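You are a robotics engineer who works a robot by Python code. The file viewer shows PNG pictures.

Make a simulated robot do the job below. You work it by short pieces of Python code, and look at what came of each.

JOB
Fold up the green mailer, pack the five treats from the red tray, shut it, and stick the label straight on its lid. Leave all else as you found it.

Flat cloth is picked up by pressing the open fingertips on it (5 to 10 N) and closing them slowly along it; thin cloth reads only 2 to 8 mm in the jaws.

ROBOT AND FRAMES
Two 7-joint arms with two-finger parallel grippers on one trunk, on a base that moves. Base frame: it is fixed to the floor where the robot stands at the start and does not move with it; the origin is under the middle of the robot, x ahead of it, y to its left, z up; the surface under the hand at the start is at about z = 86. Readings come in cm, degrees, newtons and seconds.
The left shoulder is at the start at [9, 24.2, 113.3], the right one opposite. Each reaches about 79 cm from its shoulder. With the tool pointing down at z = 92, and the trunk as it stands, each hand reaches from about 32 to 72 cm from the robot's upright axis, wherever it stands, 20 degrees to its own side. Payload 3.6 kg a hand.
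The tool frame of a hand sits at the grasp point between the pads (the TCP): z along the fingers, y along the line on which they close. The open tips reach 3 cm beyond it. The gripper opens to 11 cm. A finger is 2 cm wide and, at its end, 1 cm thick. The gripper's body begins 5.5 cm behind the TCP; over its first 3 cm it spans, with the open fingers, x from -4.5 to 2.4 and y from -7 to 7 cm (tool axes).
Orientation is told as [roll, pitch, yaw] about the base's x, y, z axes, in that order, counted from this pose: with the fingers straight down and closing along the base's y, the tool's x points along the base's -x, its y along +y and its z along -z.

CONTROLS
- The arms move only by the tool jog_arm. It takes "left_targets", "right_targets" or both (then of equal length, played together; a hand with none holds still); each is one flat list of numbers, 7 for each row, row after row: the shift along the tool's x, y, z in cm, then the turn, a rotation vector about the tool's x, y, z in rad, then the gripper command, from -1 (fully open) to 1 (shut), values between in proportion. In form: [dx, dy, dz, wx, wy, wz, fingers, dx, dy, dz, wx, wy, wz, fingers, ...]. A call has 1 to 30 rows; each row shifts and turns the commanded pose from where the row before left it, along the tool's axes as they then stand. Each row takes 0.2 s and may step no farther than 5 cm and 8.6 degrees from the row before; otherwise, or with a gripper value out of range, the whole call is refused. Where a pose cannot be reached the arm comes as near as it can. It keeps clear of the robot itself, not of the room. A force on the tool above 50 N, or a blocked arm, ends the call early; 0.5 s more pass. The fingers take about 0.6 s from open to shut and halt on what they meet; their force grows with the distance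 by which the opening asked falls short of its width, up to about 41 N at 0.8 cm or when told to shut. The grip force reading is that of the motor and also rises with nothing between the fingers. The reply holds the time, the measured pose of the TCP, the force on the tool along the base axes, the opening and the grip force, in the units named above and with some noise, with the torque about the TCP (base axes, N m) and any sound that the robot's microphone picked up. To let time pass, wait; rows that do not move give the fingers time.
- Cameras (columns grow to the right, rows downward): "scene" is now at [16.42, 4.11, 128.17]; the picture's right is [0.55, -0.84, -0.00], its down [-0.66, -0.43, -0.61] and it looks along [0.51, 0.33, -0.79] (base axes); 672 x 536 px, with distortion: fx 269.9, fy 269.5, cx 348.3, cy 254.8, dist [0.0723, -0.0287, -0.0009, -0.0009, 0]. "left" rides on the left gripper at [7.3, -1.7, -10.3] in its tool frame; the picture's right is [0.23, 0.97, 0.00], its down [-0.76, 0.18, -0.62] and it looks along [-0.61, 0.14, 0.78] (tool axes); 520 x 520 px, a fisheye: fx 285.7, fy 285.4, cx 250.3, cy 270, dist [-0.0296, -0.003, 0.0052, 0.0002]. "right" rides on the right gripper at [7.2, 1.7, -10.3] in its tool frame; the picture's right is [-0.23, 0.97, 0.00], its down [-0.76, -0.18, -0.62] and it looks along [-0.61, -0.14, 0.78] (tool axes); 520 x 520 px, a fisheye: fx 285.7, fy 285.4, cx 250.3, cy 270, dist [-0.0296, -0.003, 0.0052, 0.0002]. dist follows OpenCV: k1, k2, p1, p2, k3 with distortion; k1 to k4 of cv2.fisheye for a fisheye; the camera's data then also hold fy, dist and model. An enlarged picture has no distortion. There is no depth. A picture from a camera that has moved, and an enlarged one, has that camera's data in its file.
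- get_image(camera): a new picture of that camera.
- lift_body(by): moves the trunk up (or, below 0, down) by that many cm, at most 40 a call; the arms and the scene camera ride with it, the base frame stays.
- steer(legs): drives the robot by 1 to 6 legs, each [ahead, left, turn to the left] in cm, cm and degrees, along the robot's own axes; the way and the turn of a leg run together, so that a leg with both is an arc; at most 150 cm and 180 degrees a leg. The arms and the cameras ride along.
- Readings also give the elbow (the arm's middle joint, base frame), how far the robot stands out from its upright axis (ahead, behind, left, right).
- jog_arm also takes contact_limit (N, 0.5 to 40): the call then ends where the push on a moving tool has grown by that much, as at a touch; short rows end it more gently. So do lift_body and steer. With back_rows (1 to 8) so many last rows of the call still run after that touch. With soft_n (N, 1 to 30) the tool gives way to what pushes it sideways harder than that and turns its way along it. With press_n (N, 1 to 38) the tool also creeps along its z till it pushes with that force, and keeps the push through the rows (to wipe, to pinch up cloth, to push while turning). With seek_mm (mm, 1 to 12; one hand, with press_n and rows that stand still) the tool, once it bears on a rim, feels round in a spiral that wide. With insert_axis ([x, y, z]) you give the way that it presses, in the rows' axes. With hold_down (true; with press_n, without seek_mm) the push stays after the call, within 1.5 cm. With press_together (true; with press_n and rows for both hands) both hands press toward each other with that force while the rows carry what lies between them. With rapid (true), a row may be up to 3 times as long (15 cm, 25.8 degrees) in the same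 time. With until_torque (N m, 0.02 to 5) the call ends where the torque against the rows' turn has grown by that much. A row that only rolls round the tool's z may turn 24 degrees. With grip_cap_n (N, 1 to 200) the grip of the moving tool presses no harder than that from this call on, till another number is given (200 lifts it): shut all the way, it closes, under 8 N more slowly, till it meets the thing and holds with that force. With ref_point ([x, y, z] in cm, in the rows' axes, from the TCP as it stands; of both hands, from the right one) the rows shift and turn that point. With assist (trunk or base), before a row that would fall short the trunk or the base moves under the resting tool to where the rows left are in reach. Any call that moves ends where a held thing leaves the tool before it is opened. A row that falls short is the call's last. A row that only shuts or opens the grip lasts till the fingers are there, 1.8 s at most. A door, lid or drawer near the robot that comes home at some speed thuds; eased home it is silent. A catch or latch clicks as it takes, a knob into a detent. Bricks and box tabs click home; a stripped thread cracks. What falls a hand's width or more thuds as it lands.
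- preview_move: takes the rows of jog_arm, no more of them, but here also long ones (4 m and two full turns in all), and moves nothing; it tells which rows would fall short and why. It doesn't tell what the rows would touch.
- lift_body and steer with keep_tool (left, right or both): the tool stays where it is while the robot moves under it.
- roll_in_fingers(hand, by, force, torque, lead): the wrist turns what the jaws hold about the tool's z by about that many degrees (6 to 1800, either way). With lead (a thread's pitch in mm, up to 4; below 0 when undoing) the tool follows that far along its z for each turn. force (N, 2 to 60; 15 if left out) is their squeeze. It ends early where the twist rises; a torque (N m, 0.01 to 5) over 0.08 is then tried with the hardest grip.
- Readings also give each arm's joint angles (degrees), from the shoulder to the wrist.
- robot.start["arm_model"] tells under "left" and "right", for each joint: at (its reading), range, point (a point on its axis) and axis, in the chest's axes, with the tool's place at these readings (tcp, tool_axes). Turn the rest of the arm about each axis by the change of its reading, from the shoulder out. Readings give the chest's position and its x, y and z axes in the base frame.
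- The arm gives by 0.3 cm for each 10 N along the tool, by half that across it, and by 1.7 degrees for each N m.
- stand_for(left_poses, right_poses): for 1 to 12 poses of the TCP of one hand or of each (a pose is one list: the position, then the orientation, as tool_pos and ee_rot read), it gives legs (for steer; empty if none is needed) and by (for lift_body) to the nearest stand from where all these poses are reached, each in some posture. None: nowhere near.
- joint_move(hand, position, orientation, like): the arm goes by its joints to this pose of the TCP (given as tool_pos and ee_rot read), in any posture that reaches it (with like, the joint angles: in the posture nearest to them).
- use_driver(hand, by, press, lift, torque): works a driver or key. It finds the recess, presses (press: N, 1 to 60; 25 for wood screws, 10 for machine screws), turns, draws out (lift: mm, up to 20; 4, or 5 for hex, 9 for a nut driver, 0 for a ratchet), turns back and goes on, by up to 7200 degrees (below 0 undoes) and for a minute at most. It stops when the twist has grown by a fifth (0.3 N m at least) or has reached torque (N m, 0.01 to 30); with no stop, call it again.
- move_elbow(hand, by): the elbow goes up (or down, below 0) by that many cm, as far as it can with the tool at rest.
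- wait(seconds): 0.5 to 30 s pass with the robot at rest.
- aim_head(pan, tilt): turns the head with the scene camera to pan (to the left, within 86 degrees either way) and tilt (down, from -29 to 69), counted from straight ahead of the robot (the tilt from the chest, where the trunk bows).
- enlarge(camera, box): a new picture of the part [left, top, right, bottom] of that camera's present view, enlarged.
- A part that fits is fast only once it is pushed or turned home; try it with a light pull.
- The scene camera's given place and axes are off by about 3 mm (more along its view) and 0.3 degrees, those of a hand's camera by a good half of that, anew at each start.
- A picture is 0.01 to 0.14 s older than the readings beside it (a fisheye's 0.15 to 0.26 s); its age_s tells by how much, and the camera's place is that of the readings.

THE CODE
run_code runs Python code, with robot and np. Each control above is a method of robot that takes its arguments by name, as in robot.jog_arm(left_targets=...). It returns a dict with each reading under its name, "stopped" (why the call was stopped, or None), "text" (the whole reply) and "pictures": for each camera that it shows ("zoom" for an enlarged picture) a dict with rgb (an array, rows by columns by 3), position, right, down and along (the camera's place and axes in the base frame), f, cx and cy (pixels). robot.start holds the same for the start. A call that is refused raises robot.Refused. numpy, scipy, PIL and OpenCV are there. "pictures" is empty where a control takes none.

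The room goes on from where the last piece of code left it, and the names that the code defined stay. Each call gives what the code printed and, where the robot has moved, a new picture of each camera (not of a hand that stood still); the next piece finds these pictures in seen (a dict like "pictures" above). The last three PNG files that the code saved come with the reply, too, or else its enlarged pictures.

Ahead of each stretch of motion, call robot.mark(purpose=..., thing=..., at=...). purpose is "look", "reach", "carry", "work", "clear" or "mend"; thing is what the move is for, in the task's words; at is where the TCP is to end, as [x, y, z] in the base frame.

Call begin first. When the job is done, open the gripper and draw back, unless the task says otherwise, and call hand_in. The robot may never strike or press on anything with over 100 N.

Request:
begin()

```text
The code runs in /workdir/runs/start0.
clock: 0.0
left_tool_pos: [37.1, 35.52, 105.46]
left_ee_rot: [0.0, 0.1, 0.2]
left_force: [-0.1, 0.3, -0.1]
left_wrist_torque: [0.04, -0.01, 0.02]
left_opening: 11.0
left_grip_force: 0.1
left_joint angles: [92.5, 78.4, -56.4, 126.6, 161.1, -144.0, 107.4]
left_elbow: [17.58, 54.28, 113.63]
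right_tool_pos: [47.01, -1.57, 103.12]
right_ee_rot: [0.0, 0.1, 0.0]
right_force: [0.4, -0.9, 0.1]
right_wrist_torque: [0.0, 0.04, 0.02]
right_opening: 11.0
right_grip_force: 0.0
right_joint angles: [117.4, 14.6, -93.7, 94.3, -109.2, 108.5, -135.7]
right_elbow: [38.53, -28.9, 121.57]
trunk travel left (down, up): [-25.0, 51.3]
robot x, y, heading: [0.22, -0.11, -0.1]
stands out: [53.0, 27.0, 61.3, 34.9]
chest position: [7.11, 0.02, 113.58]
chest axes: [[0.9805, 0.0, -0.1965], [0.0, 1.0, -0.0002], [0.1965, 0.0002, 0.9805]]
head pan, tilt: [33.1, 52.4]
at 0 s; pictures: scene, right, left
```

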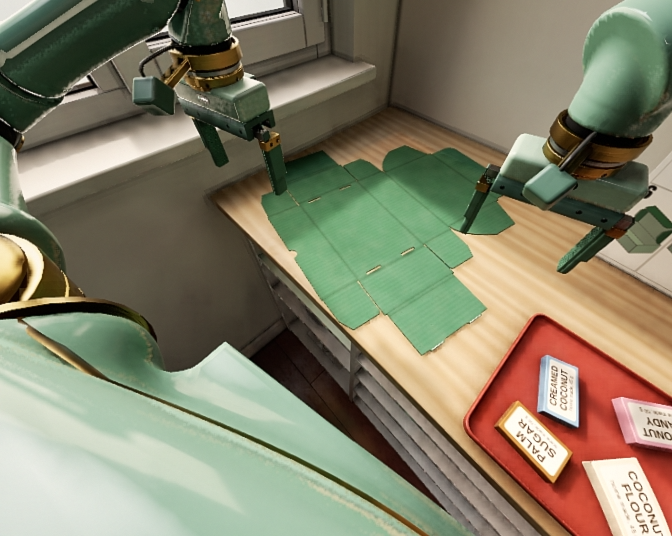

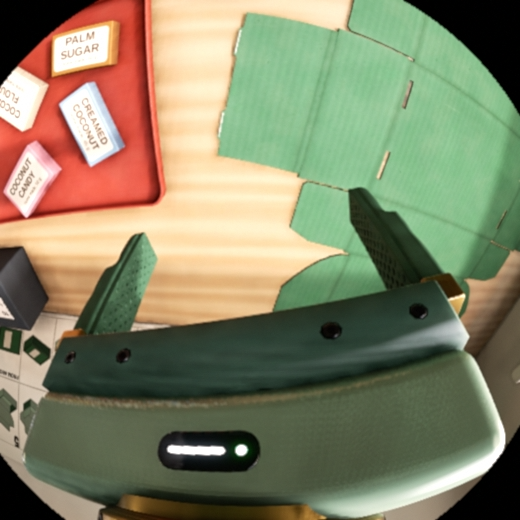

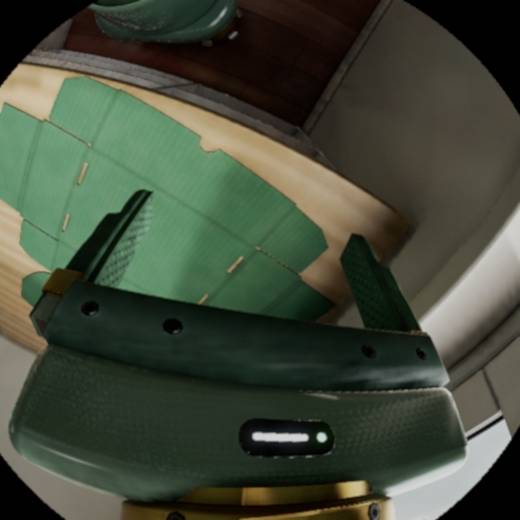

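```python
print(robot.start.keys())
for k,v in robot.start.items():
    if k not in('pictures','text'): print(k,v)
for c,p in robot.start['pictures'].items():
    print(c,{k:v for k,v in p.items() if k!='rgb'})
r=robot.enlarge(camera='scene',box=[230,120,530,370])
print({k:v for k,v in r['pictures']['zoom'].items() if k!='rgb'}, r['pictures']['zoom']['rgb'].shape)
r=robot.enlarge(camera='right',box=[0,240,130,480])
```

```text
dict_keys(['stopped', 'text', 'clock', 'left_tool_pos', 'left_ee_rot', 'left_force', 'left_wrist_torque', 'left_opening', 'left_grip_force', 'left_joint angles', 'left_elbow', 'right_tool_pos', 'right_ee_rot', 'right_force', 'right_wrist_torque', 'right_opening', 'right_grip_force', 'right_joint angles', 'right_elbow', 'trunk travel left (down, up)', 'robot x, y, heading', 'stands out', 'chest position', 'chest axes', 'head pan, tilt', 'pictures', 'arm_model'])
stopped None
clock 0.0
left_tool_pos [37.1, 35.52, 105.46]
left_ee_rot [0.0, 0.1, 0.2]
left_force [-0.1, 0.3, -0.1]
left_wrist_torque [0.04, -0.01, 0.02]
left_opening 11.0
left_grip_force 0.1
left_joint angles [92.5, 78.4, -56.4, 126.6, 161.1, -144.0, 107.4]
left_elbow [17.58, 54.28, 113.63]
right_tool_pos [47.01, -1.57, 103.12]
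right_ee_rot [0.0, 0.1, 0.0]
right_force [0.4, -0.9, 0.1]
right_wrist_torque [0.0, 0.04, 0.02]
right_opening 11.0
right_grip_force 0.0
right_joint angles [117.4, 14.6, -93.7, 94.3, -109.2, 108.5, -135.7]
right_elbow [38.53, -28.9, 121.57]
trunk travel left (down, up) [-25.0, 51.3]
robot x, y, heading [0.22, -0.11, -0.1]
stands out [53.0, 27.0, 61.3, 34.9]
chest position [7.11, 0.02, 113.58]
chest axes [[0.9805, 0.0, -0.1965], [0.0, 1.0, -0.0002], [0.1965, 0.0002, 0.9805]]
head pan, tilt [33.1, 52.4]
arm_model {'left': {'at': [92.53, 78.41, -56.42, 126.63, 161.08, -144.01, 107.37], 'range': [[-66.0, 170.0], [-23.0, 147.0], [-147.0, 147.0], [2.0, 144.0], [-164.0, 164.0], [-164.0, 164.0], [-172.0, 172.0]], 'point': [[1.93, 17.35, 0.02], [1.93, 24.15, 0.02], [3.81, 33.32, 0.11], [10.5, 54.23, 2.02], [17.09, 49.6, 7.38], [27.17, 35.53, 16.53], [28.25, 35.53, 11.13]], 'axis': [[0.0, -1.0, -0.0002], [-0.0447, -0.0002, 0.999], [-0.2007, -0.9796, -0.0091], [0.5785, -0.1109, -0.8081], [-0.5148, 0.7188, -0.4672], [-0.909, 0.2577, 0.3275], [-0.1969, 0.0003, 0.9804]], 'slides': [False, False, False, False, False, False, False], 'tcp': [30.91, 35.52, -2.1], 'tool_axes': [[-0.9804, -0.0011, -0.1969], [-0.0011, 1.0, -0.0005], [0.1969, -0.0003, -0.9804]]}, 'right': {'at': [117.44, 14.62, -93.74, 94.28, -109.18, 108.46, -135.72], 'range': [[-66.0, 170.0], [-23.0, 147.0], [-147.0, 147.0], [2.0, 144.0], [-164.0, 164.0], [-164.0, 164.0], [-172.0, 172.0]], 'point': [[1.93, -17.39, 0.01], [1.93, -24.19, 0.01], [9.97, -26.55, 4.19], [29.46, -29.25, 14.11], [33.75, -20.73, 15.65], [37.45, -1.5, 16.14], [38.53, -1.5, 10.75]], 'axis': [[0.0, -1.0, -0.0002], [0.4613, 0.0002, -0.8872], [0.8585, -0.2524, 0.4463], [-0.4457, 0.063, 0.893], [0.1887, 0.9817, 0.025], [-0.4945, 0.62, -0.6092], [0.1966, 0.0002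, -0.9805]], 'slides': [False, False, False, False, False, False, False], 'tcp': [41.18, -1.5, -2.49], 'tool_axes': [[-0.9805, 0.0001, -0.1966], [0.0, 1.0, 0.0002], [0.1966, 0.0002, -0.9805]]}}
scene {'position': array([ 16.42,   4.11, 128.17]), 'right': array([ 5.467e-01, -8.373e-01, -2.000e-04]), 'down': array([-0.6636, -0.4332, -0.6099]), 'along': array([ 0.5106,  0.3336, -0.7925]), 'f': 269.9, 'cx': 348.3, 'cy': 254.8, 'fy': 269.5, 'dist': array([ 0.0723, -0.0287, -0.0009, -0.0009,  0.    ]), 'model': 'radial', 'age_s': 0.036}
right {'position': array([ 39.71,   0.32, 113.41]), 'right': array([2.273e-01, 9.738e-01, 7.000e-04]), 'down': array([ 0.7611, -0.1781,  0.6236]), 'along': array([ 0.6075, -0.1412, -0.7817]), 'f': 285.7, 'cx': 250.3, 'cy': 270.0, 'fy': 285.4, 'dist': array([-0.0296, -0.003 ,  0.0052,  0.0002]), 'model': 'fisheye', 'age_s': 0.202}
left {'position': array([ 29.86,  33.78, 115.81]), 'right': array([-0.2284,  0.9736, -0.0016]), 'down': array([0.7616, 0.1796, 0.6226]), 'along': array([ 0.6065,  0.141 , -0.7825]), 'f': 285.7, 'cx': 250.3, 'cy': 270.0, 'fy': 285.4, 'dist': array([-0.0296, -0.003 ,  0.0052,  0.0002]), 'model': 'fisheye', 'age_s': 0.229}
{'position': array([ 16.42,   4.11, 128.17]), 'right': array([ 5.467e-01, -8.373e-01, -2.000e-04]), 'down': array([-0.6636, -0.4332, -0.6099]), 'along': array([ 0.5106,  0.3336, -0.7925]), 'f': 588.1, 'cx': 269.7, 'cy': 288.9, 'age_s': 0.036} (538, 672, 3)
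at 0 s; pictures: 002_zoom.png, 003_zoom.png
```

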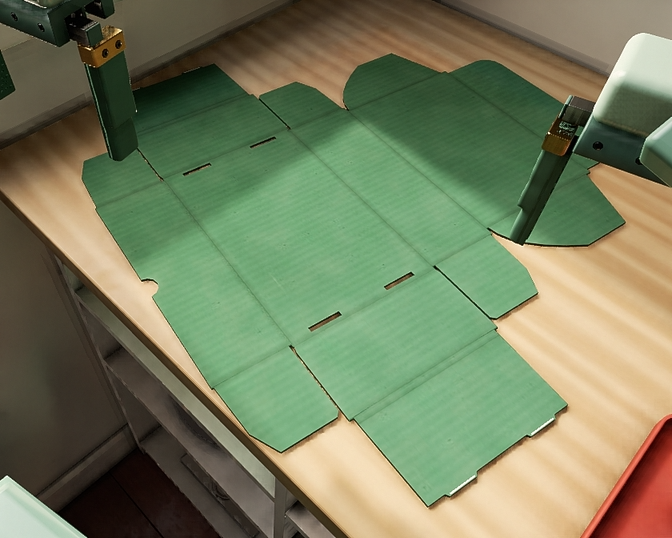

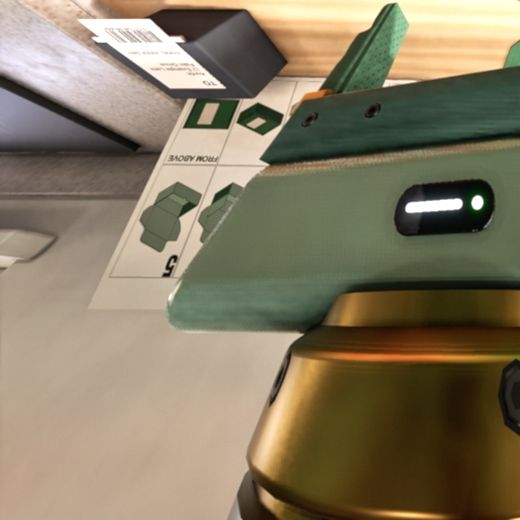

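```python
P0={c:p for c,p in robot.start['pictures'].items()}
Z0=robot.enlarge(camera='scene',box=[250,130,520,370])['pictures']['zoom']
robot.mark(purpose='look',thing='red tray, label and instruction sheet',at=[47.0,-1.6,103.1])
r=robot.aim_head(pan=-18,tilt=32)
print(r['text'])
```

```text
clock: 1.6
left_tool_pos: [37.1, 35.52, 105.46]
left_ee_rot: [0.0, 0.1, 0.2]
left_force: [-0.7, -0.7, -0.4]
left_wrist_torque: [0.0, 0.01, 0.01]
left_opening: 11.0
left_grip_force: 0.0
left_joint angles: [92.5, 78.4, -56.4, 126.6, 161.1, -144.0, 107.4]
left_elbow: [17.58, 54.28, 113.63]
right_tool_pos: [47.01, -1.57, 103.12]
right_ee_rot: [0.0, 0.1, 0.0]
right_force: [0.1, 0.7, -0.1]
right_wrist_torque: [0.04, 0.05, 0.02]
right_opening: 11.0
right_grip_force: 0.1
right_joint angles: [117.4, 14.6, -93.7, 94.3, -109.2, 108.5, -135.7]
right_elbow: [38.53, -28.9, 121.57]
trunk travel left (down, up): [-25.0, 51.3]
robot x, y, heading: [0.22, -0.11, -0.1]
stands out: [53.0, 27.0, 61.3, 34.9]
chest position: [7.11, 0.02, 113.58]
chest axes: [[0.9805, 0.0, -0.1965], [0.0, 1.0, -0.0002], [0.1965, 0.0002, 0.9805]]
head pan, tilt: [-18.0, 32.1]
at 2 s; pictures: scene, 004_zoom.png
```

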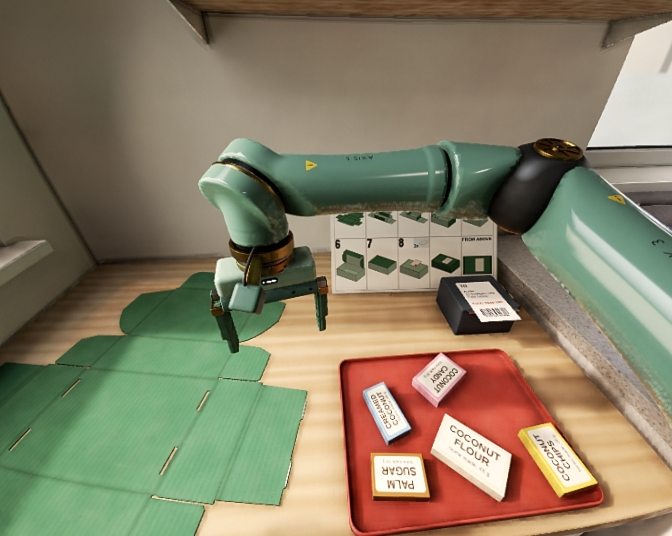

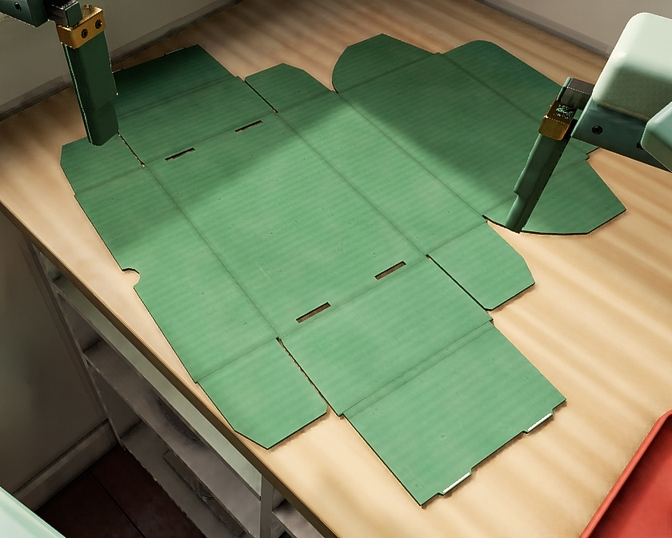

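```python
P1=seen['scene']
Z1=robot.enlarge(camera='scene',box=[325,185,505,300])['pictures']['zoom']
Z2=robot.enlarge(camera='scene',box=[425,260,535,345])['pictures']['zoom']
Z3=robot.enlarge(camera='scene',box=[335,335,615,536])['pictures']['zoom']
```

```text
at 2 s; pictures: 007_zoom.png, 008_zoom.png, 009_zoom.png
```

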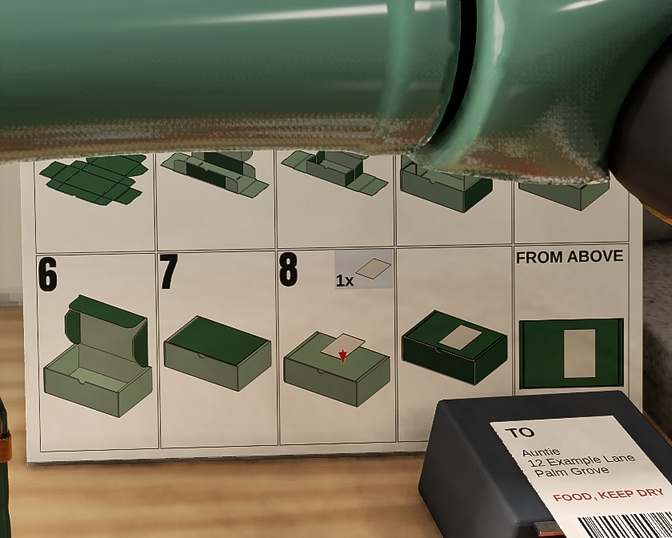

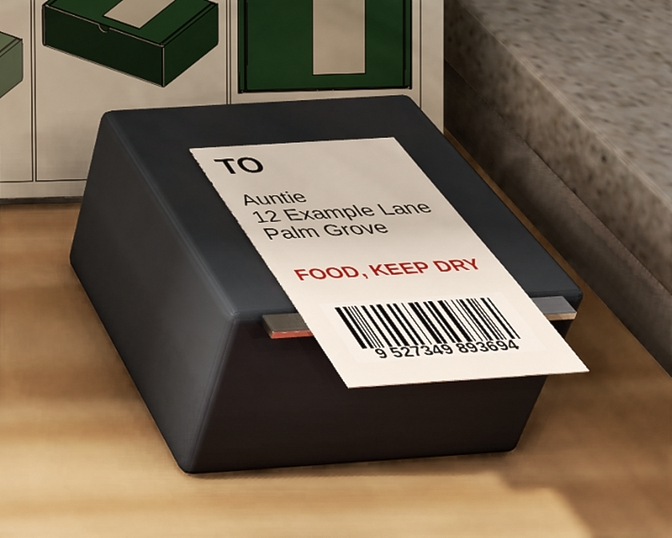

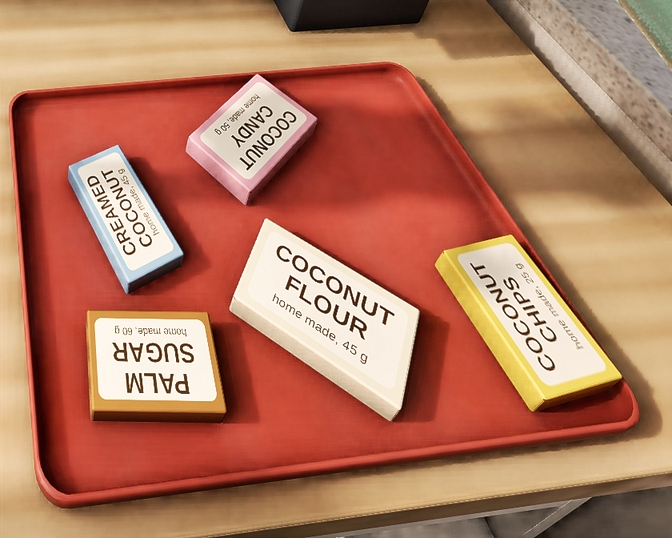

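```python
import cv2
from PIL import Image, ImageDraw
from scipy.spatial.transform import Rotation as Rot
np.set_printoptions(precision=2,suppress=True,linewidth=150)
def camR(p): return np.array([p['right'],p['down'],p['along']],float)
def ray(p,u,v):
    fx=p['f']; fy=p.get('fy',fx)
    K=np.array([[fx,0,p['cx']],[0,fy,p['cy']],[0,0,1.]])
    pt=np.array([[[u,v]]],float)
    m=p.get('model')
    if m=='fisheye': x,y=cv2.fisheye.undistortPoints(pt,K,np.array(p['dist'],float))[0,0]
    elif m=='radial': x,y=cv2.undistortPointsIter(pt,K,np.array(p['dist'],float),None,None,(3,50,1e-9))[0,0]
    else: x,y=(u-p['cx'])/fx,(v-p['cy'])/fy
    d=camR(p).T@np.array([x,y,1.]); return d/np.linalg.norm(d)
def bp(p,u,v,z):
    d=ray(p,u,v); o=np.array(p['position'],float); return o+d*(z-o[2])/d[2]
def proj(p,X):
    X=np.atleast_2d(np.array(X,float)); c=(X-np.array(p['position']))@camR(p).T
    fx=p['f']; fy=p.get('fy',fx); m=p.get('model')
    if m=='fisheye':
        r=np.hypot(c[:,0],c[:,1])+1e-12; th=np.arctan2(r,c[:,2]); k=p['dist']
        td=th*(1+k[0]*th**2+k[1]*th**4+k[2]*th**6+k[3]*th**8); x=c[:,0]/r*td; y=c[:,1]/r*td
    else:
        zz=np.where(c[:,2]>1e-3,c[:,2],1e-3)
        x=c[:,0]/zz; y=c[:,1]/zz
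        if m=='radial':
            k1,k2,p1,p2,k3=p['dist']; r2=np.minimum(x*x+y*y,3.0); s=1+k1*r2+k2*r2**2+k3*r2**3
            x,y=x*s+2*p1*x*y+p2*(r2+2*x*x), y*s+p1*(r2+2*y*y)+2*p2*x*y
    return np.stack([x*fx+p['cx'],y*fy+p['cy']],1)
def tri(obs):
    A=np.zeros((3,3));b=np.zeros(3)
    for p,u,v in obs:
        d=ray(p,u,v); M=np.eye(3)-np.outer(d,d); A+=M; b+=M@np.array(p['position'])
    X=np.linalg.solve(A,b)
    e=[np.linalg.norm(np.cross(X-np.array(p['position']),ray(p,u,v))) for p,u,v in obs]
    return X,np.round(e,2)
def ortho(p,z,x0,x1,y0,y1,s=15,name=None,grid=5):
    H=int((x1-x0)*s);W=int((y1-y0)*s)
    xs=x1-(np.arange(H)+.5)/s; ys=y1-(np.arange(W)+.5)/s
    Xg,Yg=np.meshgrid(xs,ys,indexing='ij')
    uv=proj(p,np.stack([Xg.ravel(),Yg.ravel(),np.full(Xg.size,z)],1)).astype(np.float32)
    im=cv2.remap(p['rgb'],uv[:,0].reshape(H,W),uv[:,1].reshape(H,W),cv2.INTER_CUBIC)
    I=Image.fromarray(im); d=ImageDraw.Draw(I,'RGBA')
    if grid:
        for x in np.arange(np.ceil(x0/grid)*grid,x1,grid):
            d.line([(0,(x1-x)*s),(W,(x1-x)*s)],fill=(255,255,255,70)); d.text((2,(x1-x)*s),'%g'%x,fill=(255,255,0,255))
        for y in np.arange(np.ceil(y0/grid)*grid,y1,grid):
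            d.line([((y1-y)*s,0),((y1-y)*s,H)],fill=(255,255,255,70)); d.text(((y1-y)*s+2,2),'%g'%y,fill=(255,255,0,255))
    if name: I.save(name)
    return np.array(I)
ortho(Z0,86,25,80,-5,55,s=16,name='o1.png')
ortho(P0['right'],86,25,80,-5,55,s=16,name='o2.png')
ortho(P0['left'],86,25,80,-5,55,s=16,name='o3.png')
```

```text
at 2 s; pictures: o1.png, o2.png, o3.png
```

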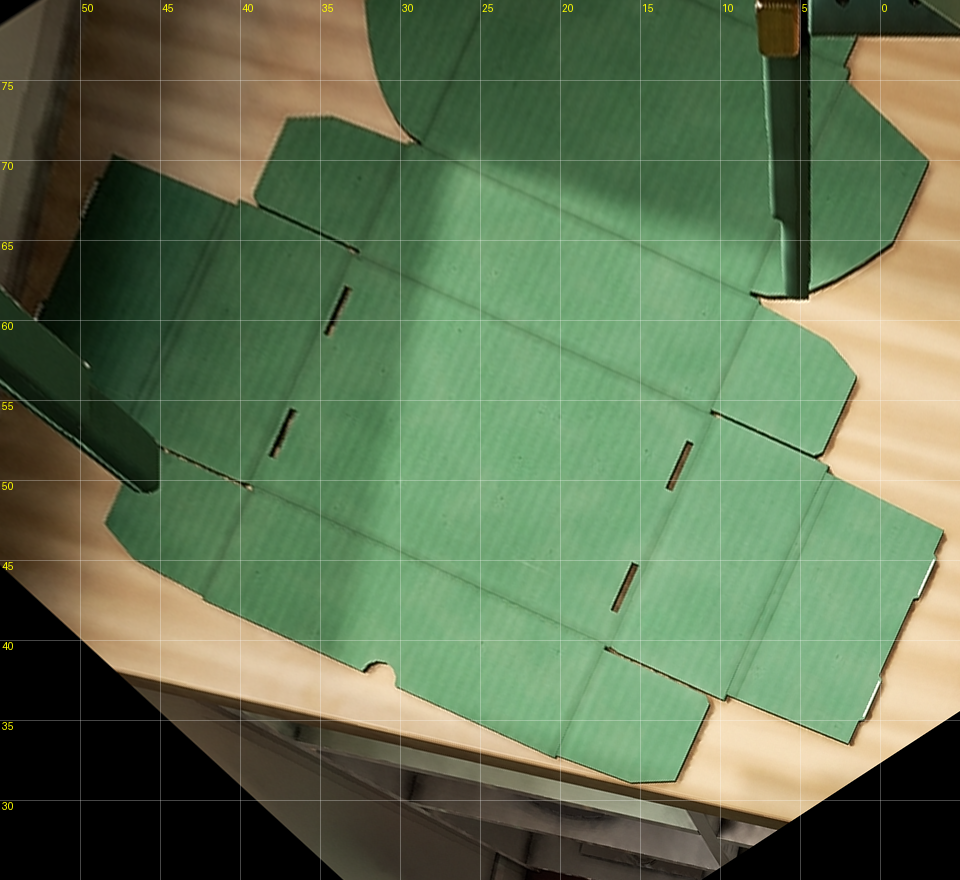

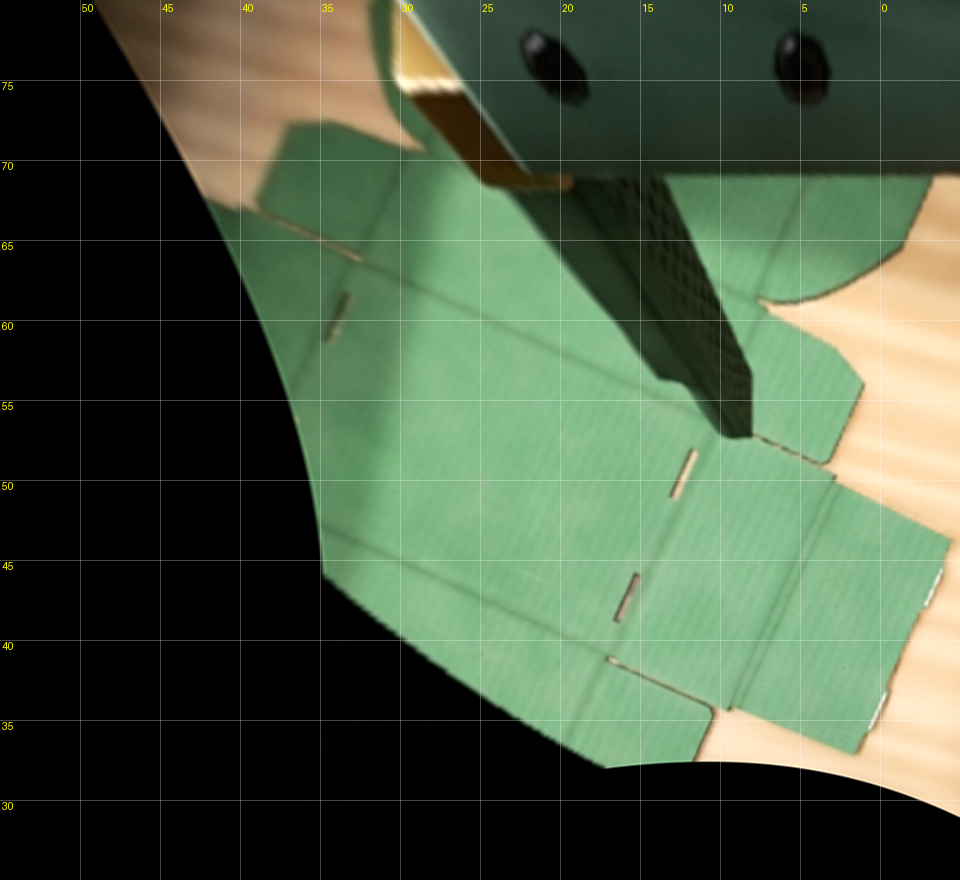

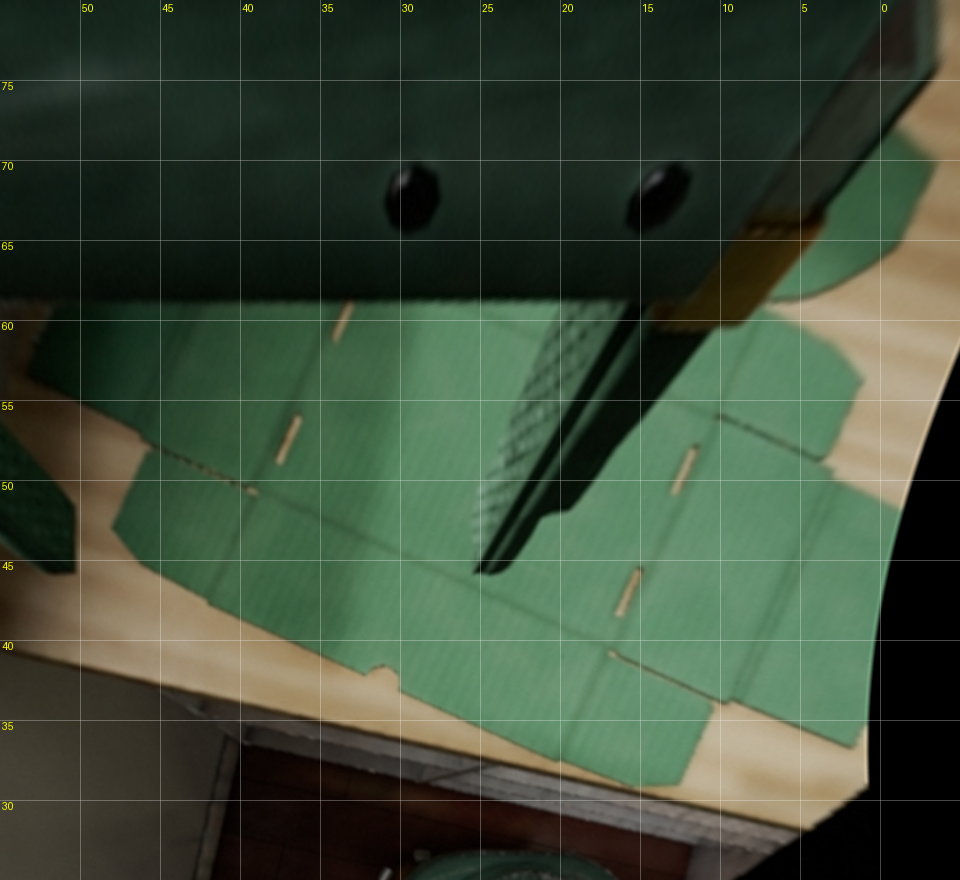

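```python
Z4=robot.enlarge(camera='scene',box=[215,375,327,515])['pictures']['zoom']
Z5=robot.enlarge(camera='scene',box=[100,262,300,400])['pictures']['zoom']
Z6=robot.enlarge(camera='right',box=[200,10,320,170])['pictures']['zoom']
```

```text
at 2 s; pictures: 010_zoom.png, 011_zoom.png, 012_zoom.png
```

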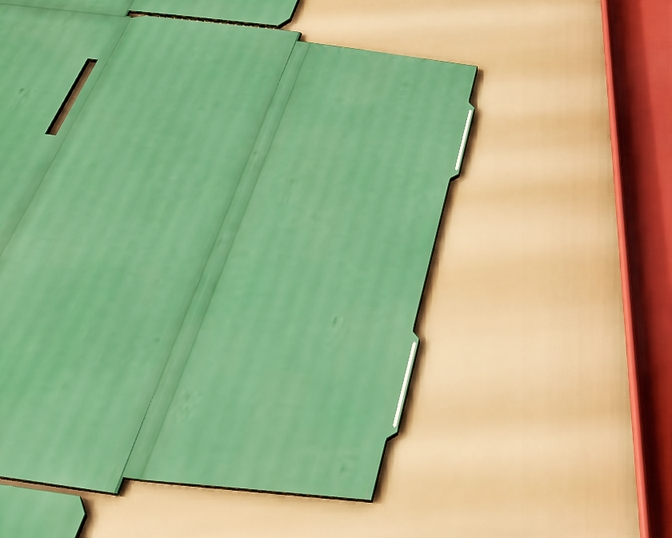

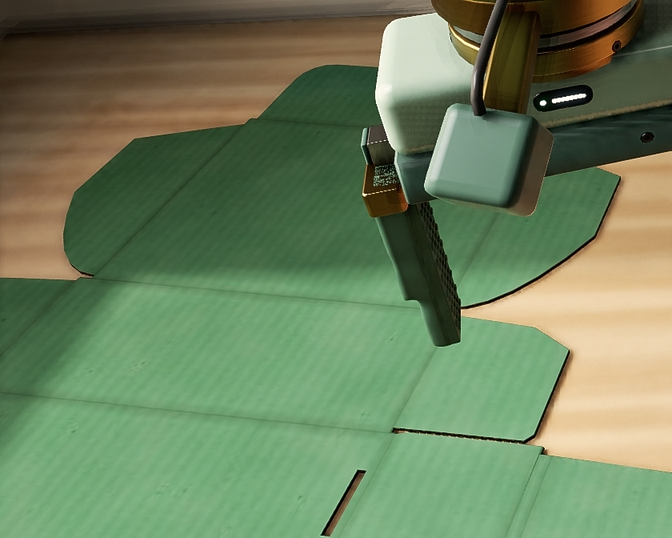

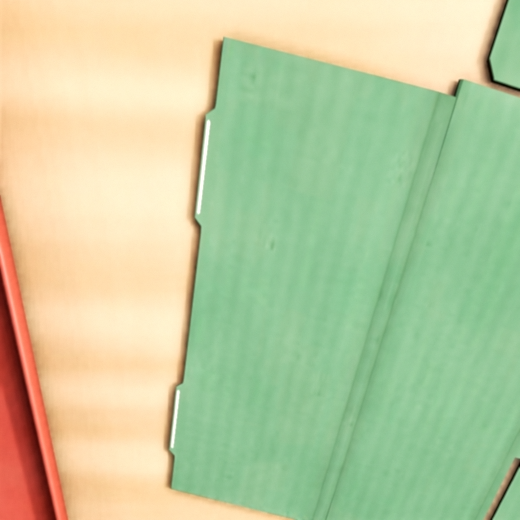

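```python
print(tri([(Z4,373,499),(Z6,224,39),(Z0,421,503)]))
print(tri([(Z4,477,66),(Z6,172,489),(Z0,566,401)]))
print(tri([(Z4,119,492),(Z6,459,80),(Z0,339,416)]))
Z7=robot.enlarge(camera='left',box=[0,60,220,280])['pictures']['zoom']
Z8=robot.enlarge(camera='left',box=[170,120,390,340])['pictures']['zoom']
Z9=robot.enlarge(camera='left',box=[320,130,520,460])['pictures']['zoom']
```

```text
(array([33.19,  1.64, 87.17]), array([0.4 , 0.1 , 0.41]))
(array([46.3 , -4.27, 86.76]), array([0.41, 0.15, 0.37]))
(array([35.8 ,  9.18, 87.06]), array([0.36, 0.11, 0.37]))
at 2 s; pictures: 013_zoom.png, 014_zoom.png, 015_zoom.png
```

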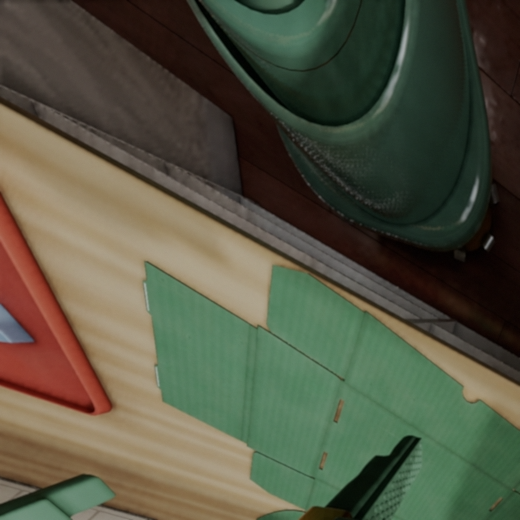

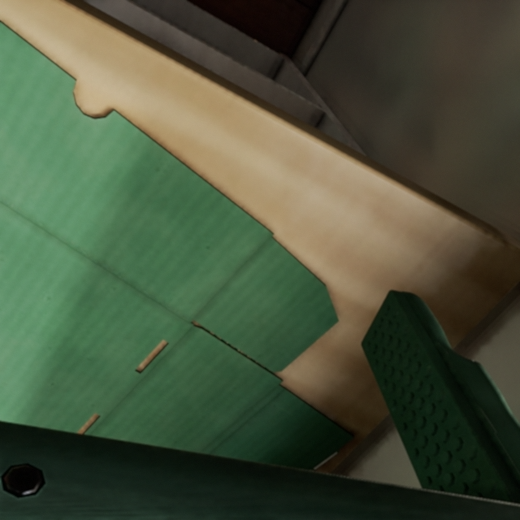

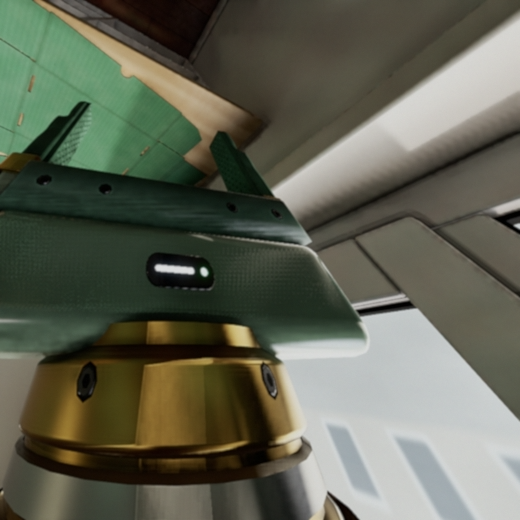

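```python
print(tri([(Z6,224,39),(Z7,146,261)]))
print(tri([(Z6,172,489),(Z7,162,400)]))
print(tri([(Z6,459,80),(Z7,258,326)]))
print(tri([(Z0,421,503),(Z7,146,261)]))
print(tri([(Z0,566,401),(Z7,162,400)]))
print(tri([(Z4,373,499),(Z6,224,39)]))
print(tri([(Z4,477,66),(Z6,172,489)]))
print(tri([(Z0,62,145),(Z8,338,322)]))
S0=P0['scene']
for n,(u,v) in dict(tabcorner=(206,195),backcorner=(390,106),edge=(350,345),edge2=(540,533),back2=(520,165)).items(): print(n,bp(S0,u,v,86.3))
for n,(u,v) in dict(backcorner=(97,265),back2=(330,275),sheetL=(332,293),edge=(520,535),edge2=(672,500),right=(500,285),right2=(672,440)).items(): print(n,bp(P1,u,v,86.3))
print('sill corner',tri([(S0,375,66),(P1,47,240)]), tri([(S0,375,80),(P1,52,253)]))
print(P1['position'],P1['along'])
ortho(P1,86.3,20,100,-60,60,s=8,name='o1.png',grid=10)
ortho(S0,86.3,20,100,-40,80,s=8,name='o2.png',grid=10)
```

```text
(array([33.02,  1.73, 86.05]), array([0.22, 0.22]))
(array([46.41, -4.42, 85.98]), array([0.07, 0.07]))
(array([35.8 ,  9.53, 86.11]), array([0.27, 0.27]))
(array([33.34,  2.05, 86.35]), array([0.16, 0.16]))
(array([46.33, -3.98, 86.35]), array([0.05, 0.05]))
(array([33.18,  1.41, 87.48]), array([0.19, 0.19]))
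(array([46.02, -4.35, 87.61]), array([0.2, 0.2]))
(array([46.91, 47.96, 86.49]), array([0.03, 0.03]))
tabcorner [40.05 58.64 86.3 ]
backcorner [102.58  44.    86.3 ]
edge [28.77 11.86 86.3 ]
edge2 [ 23.18 -15.91  86.3 ]
back2 [91.27  0.97 86.3 ]
backcorner [103.2   44.52  86.3 ]
back2 [ 78.03 -16.67  86.3 ]
sheetL [ 70.42 -15.2   86.3 ]
edge [ 22.3  -24.85  86.3 ]
edge2 [ 18.2  -45.73  86.3 ]
right [ 60.2  -57.85  86.3 ]
right2 [ 23.16 -54.15  86.3 ]
sill corner (array([98.39, 48.3 , 97.62]), array([0.07, 0.07])) (array([90.5 , 43.8 , 97.57]), array([0.08, 0.08]))
[ 18.68  -2.74 131.11] [ 0.81 -0.26 -0.53]
at 2 s; pictures: o1.png, o2.png
```

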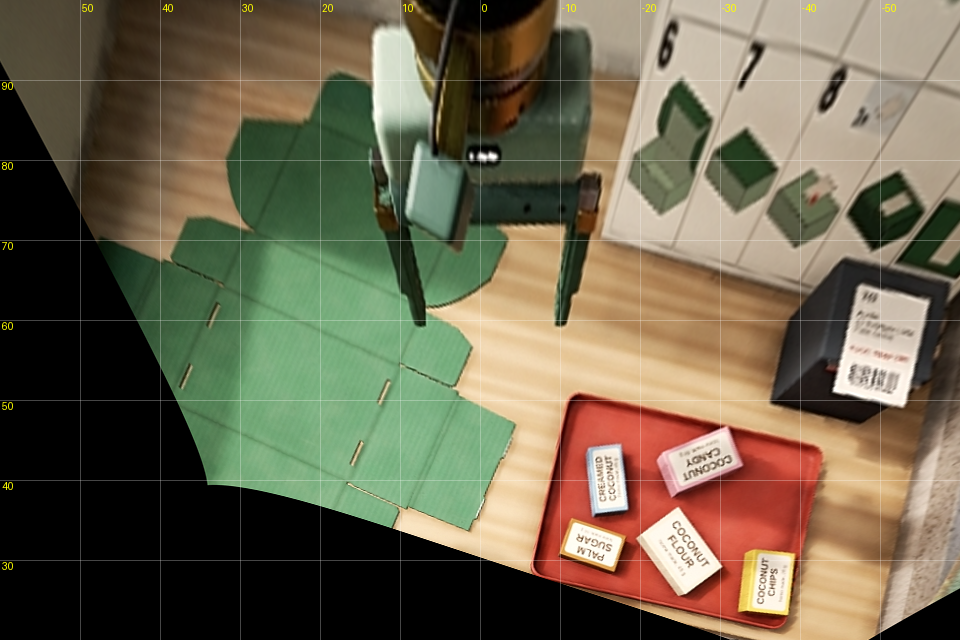

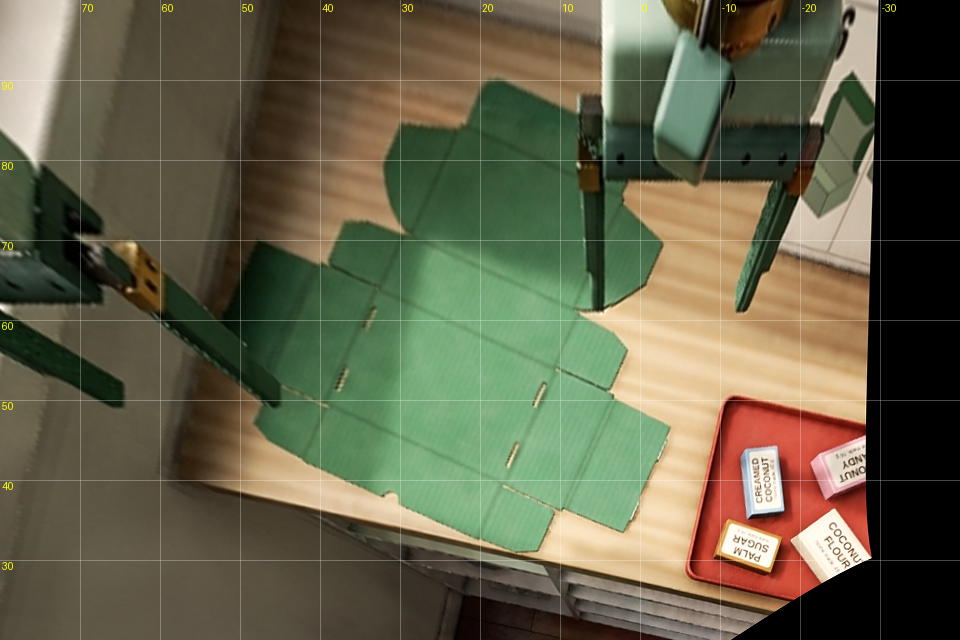

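```python
Za=robot.enlarge(camera='scene',box=[200,280,290,360])['pictures']['zoom']
Zb=robot.enlarge(camera='right',box=[70,220,170,340])['pictures']['zoom']
Zc=robot.enlarge(camera='right',box=[335,175,455,305])['pictures']['zoom']
r=robot.preview_move(left_targets=[-10,-10,10,0,0,0,1])
print(r)
print([a for a in dir(robot) if not a.startswith('_')])
print(robot.stand_for(left_poses=[[52,28,89,0,0,-20]],right_poses=[[45,0,89,0,0,-20]]))
```

```text
{'stopped': None, 'text': 'every row is in reach', 'every row is in reach': '', 'pictures': {}}
['Refused', 'start']
{'stopped': None, 'text': 'legs: []\nby: 0.0', 'legs': [], 'by': 0.0, 'pictures': {}}
at 2 s; pictures: scene, 016_zoom.png, 017_zoom.png, 018_zoom.png
```

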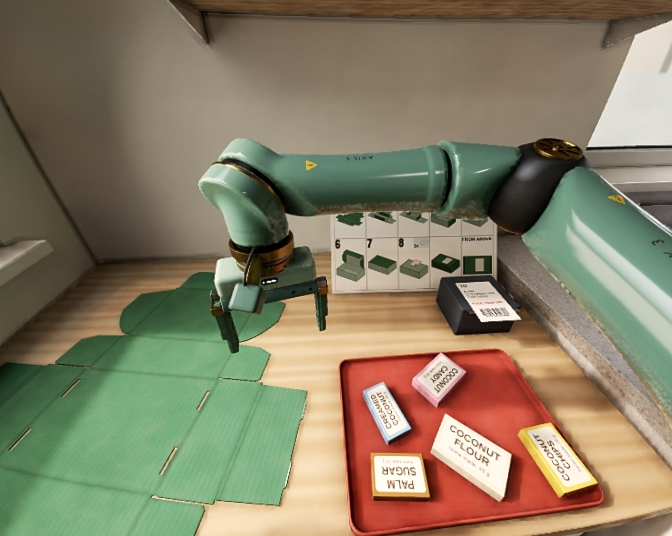

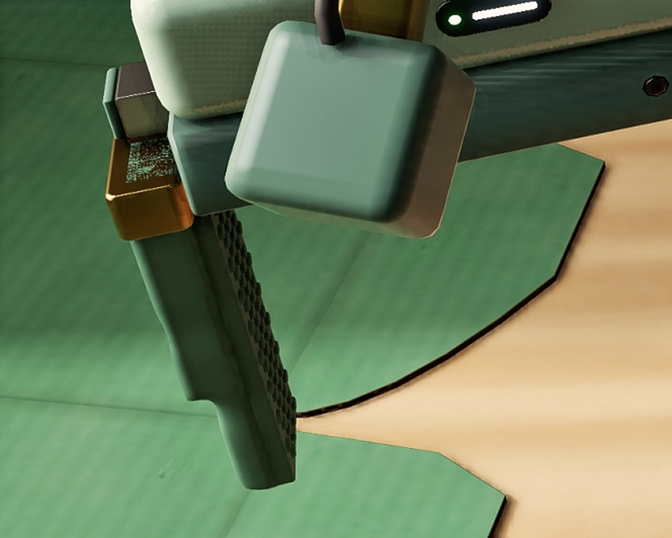

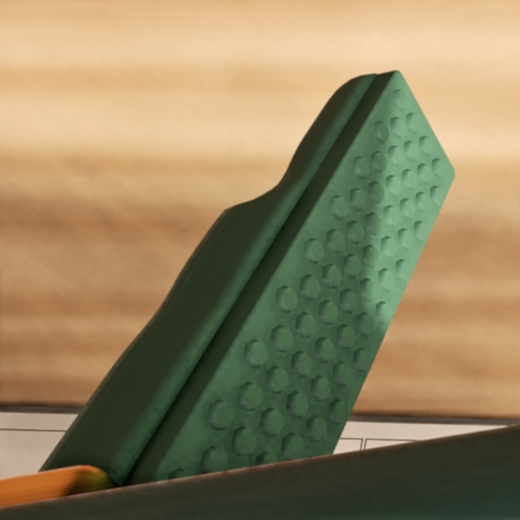

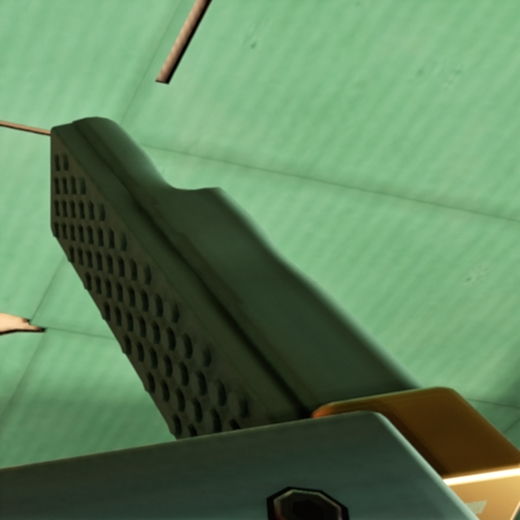

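```python
def crop(p,box,s=3,name='c.png',step=20):
    im=Image.fromarray(p['rgb'] if isinstance(p,dict) else p).crop(box); im=im.resize((int(im.width*s),int(im.height*s)),Image.BICUBIC)
    d=ImageDraw.Draw(im,'RGBA')
    for u in range((box[0]//step+1)*step,box[2],step):
        d.line([((u+.5-box[0])*s,0),((u+.5-box[0])*s,8)],fill=(255,0,0,255)); d.text(((u-box[0])*s+3,8),str(u),fill=(255,255,0,255))
    for v in range((box[1]//step+1)*step,box[3],step):
        d.line([(0,(v+.5-box[1])*s),(8,(v+.5-box[1])*s)],fill=(255,0,0,255)); d.text((10,(v-box[1])*s-4),str(v),fill=(255,255,0,255))
    im.save(name)
crop(S0,(0,0,420,260),2.6,'c1.png')
crop(P0['left'],(260,80,520,520),2.2,'c2.png')
```

```text
at 2 s; pictures: c1.png, c2.png
```

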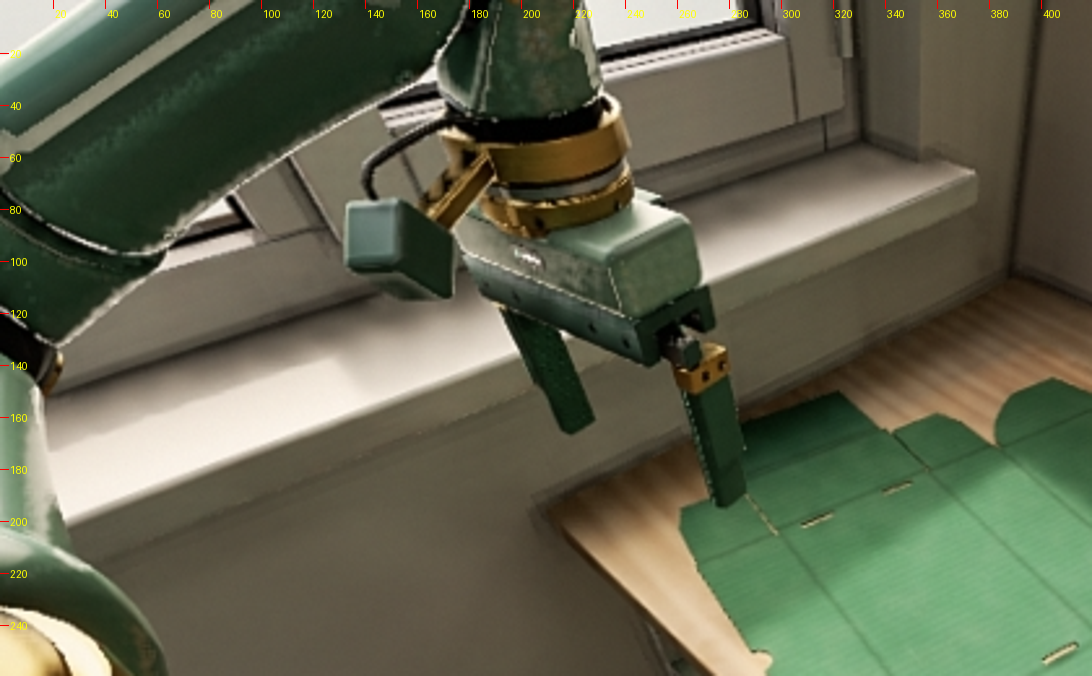

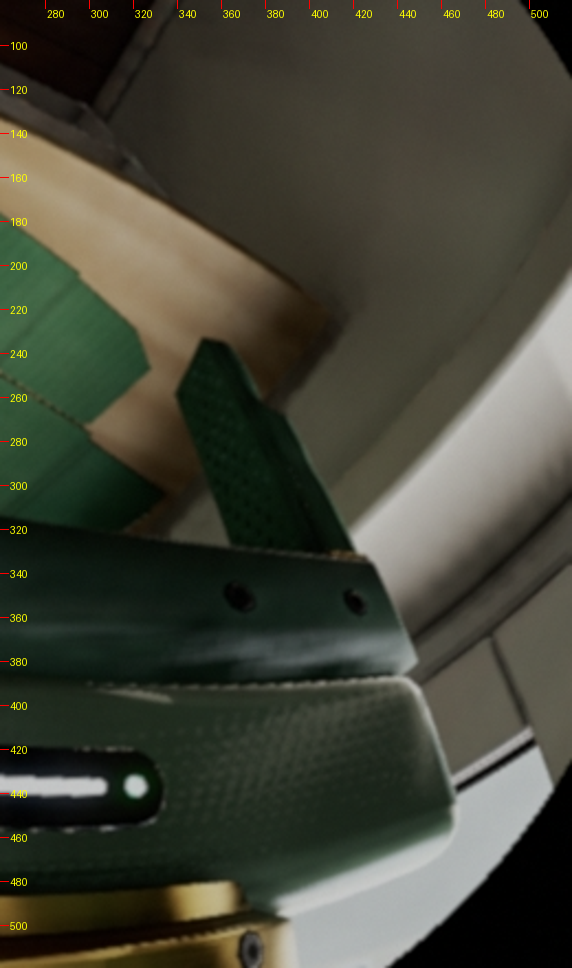

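```python
L0=P0['left']
th=np.radians(-12.7); A_=np.array([np.cos(th),np.sin(th),0]); B_=np.array([-np.sin(th),np.cos(th),0]); Zv=np.array([0,0,1.])
def ab(X): X=np.array(X,float); return np.array([X@A_,X@B_,X[2]])
def xy(a,b,z): return a*A_+b*B_+z*Zv
def linebz(o1,o2):
    M=[];r=[]
    for p,u,v in (o1,o2):
        d=ab(ray(p,u,v)); o=ab(p['position']); n=np.array([d[2],-d[1]]); M.append(n); r.append(n@o[1:])
    return np.linalg.solve(M,r)
print('sill front top',linebz((S0,100,178),(L0,470,264)),linebz((S0,300,96),(L0,430,310)))
print('sill back',linebz((S0,100,130),(L0,480,337)),linebz((S0,280,70),(L0,460,356)))
print('table left',linebz((S0,230,182),(L0,395,249)))
for u,v in [(200,187),(300,199),(380,207),(120,162)]: pass
for u,v in [(280,139),(340,173),(390,207),(60,75),(150,85)]: print(ab(bp(L0,u,v,86.1)))
for u,v in [(215,203),(260,249),(350,343),(540,533)]: print(ab(bp(S0,u,v,86.1)))
print('elbow',ab(robot.start['left_elbow']))
ortho(Z7,86.25,28,58,-6,36,s=24,name='o1.png')
ortho(Z8,86.25,34,64,22,58,s=24,name='o2.png')
```

```text
sill front top [63.7  99.07] [ 58.89 102.62]
sill back [ 59.69 107.26] [ 45.28 113.4 ]
table left [64.9 87.5]
[26.03 44.99 86.1 ]
[26.16 52.75 86.1 ]
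[26.37 61.04 86.1 ]
[27.13 18.32 86.1 ]
[25.81 30.12 86.1 ]
[26.36 62.42 86.1 ]
[26.11 44.1  86.1 ]
[25.72 18.17 86.1 ]
[ 26.16 -10.51  86.1 ]
elbow [  5.22  56.82 113.63]
at 2 s; pictures: o1.png, o2.png
```

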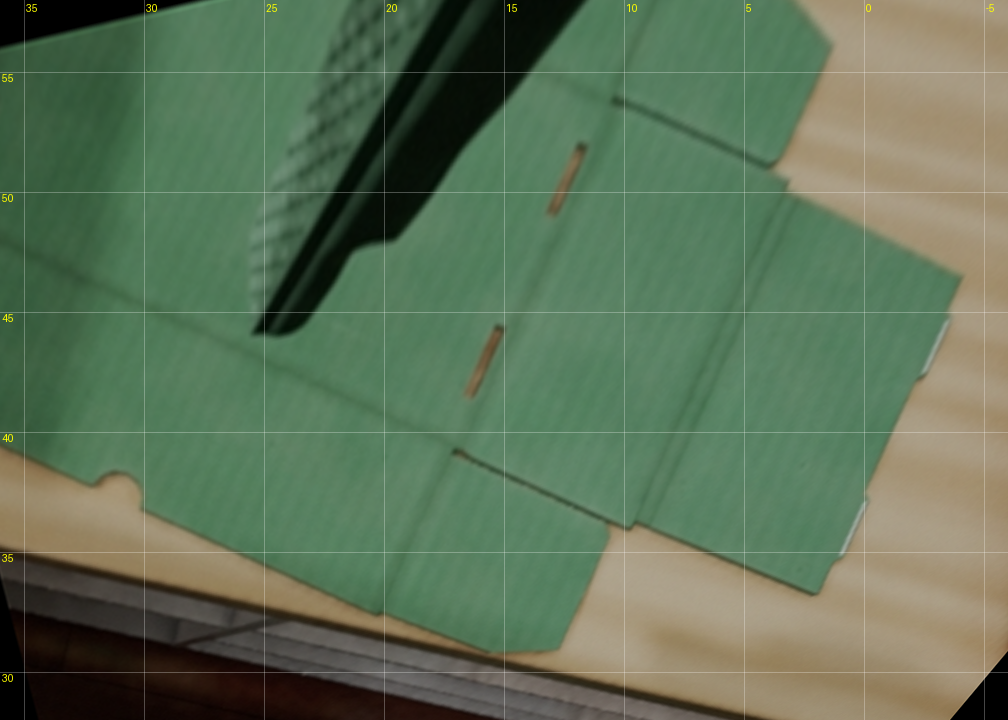

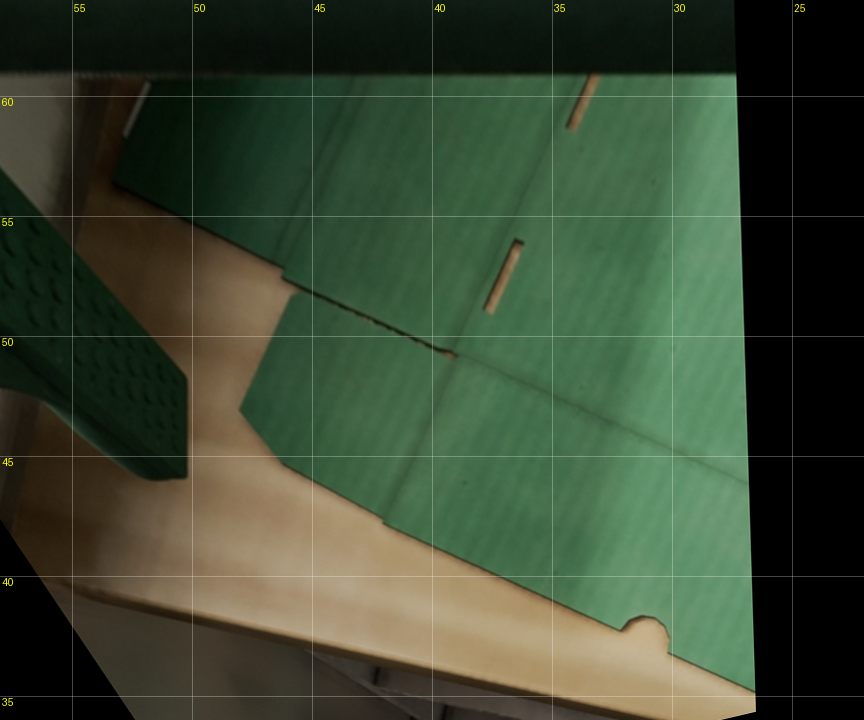

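```python
X=ab(S0['position']); d=ab(ray(S0,352,61)); Q=X+d*(65.8-X[1])/d[1]; print('sill/wall',Q)
print('sill back',ab(bp(S0,330,54,Q[2])),'front',ab(bp(S0,375,66,Q[2])),ab(bp(S0,100,178,Q[2])),ab(bp(S0,100,130,Q[2])))
ZT=86.1
class Fr:
    def __init__(s,x,y,deg,z=None):
        s.o=np.array([x,y,ZT if z is None else z],float); s.deg=deg; s.R=Rot.from_euler('z',deg,degrees=True).as_matrix()
    def __call__(s,u,v=None,w=None):
        p=np.array([u,v,w],float) if v is not None else np.array(u,float)
        return s.o+p@s.R.T
    def inv(s,X): return (np.array(X,float)-s.o)@s.R
def orthoF(p,F,w,u0,u1,v0,v1,s=15,name=None,grid=2):
    H=int((u1-u0)*s);W=int((v1-v0)*s)
    us=u1-(np.arange(H)+.5)/s; vs=v1-(np.arange(W)+.5)/s
    U,V=np.meshgrid(us,vs,indexing='ij')
    uv=proj(p,F(np.stack([U.ravel(),V.ravel(),np.full(U.size,w)],1))).astype(np.float32)
    im=cv2.remap(p['rgb'],uv[:,0].reshape(H,W),uv[:,1].reshape(H,W),cv2.INTER_CUBIC)
    I=Image.fromarray(im); d=ImageDraw.Draw(I,'RGBA')
    if grid:
        for x in np.arange(np.ceil(u0/grid)*grid,u1,grid):
            d.line([(0,(u1-x)*s),(W,(u1-x)*s)],fill=(255,255,255,45)); d.text((2,(u1-x)*s),'%g'%x,fill=(255,255,0,255))
        for y in np.arange(np.ceil(v0/grid)*grid,v1,grid):
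            d.line([((v1-y)*s,0),((v1-y)*s,H)],fill=(255,255,255,45)); d.text(((v1-y)*s+2,2),'%g'%y,fill=(255,255,0,255))
    if name: I.save(name)
    return np.array(I)
BX=Fr(51.5,24.7,-24.4)
orthoF(Z0,BX,0.2,-18,40,-30,30,s=18,name='o1.png')
orthoF(Z5,BX,0.2,4,40,-22,22,s=22,name='o2.png')
orthoF(Z4,BX,0.2,-10,10,-30,-9,s=40,name='o3.png',grid=1)
```

```text
sill/wall [ 72.95  65.8  102.3 ]
sill back [ 72.15  73.25 102.3 ] front [ 74.73  59.52 102.3 ] [ 12.75  57.48 102.3 ] [ 17.    72.04 102.3 ]
at 2 s; pictures: o1.png, o2.png, o3.png
```

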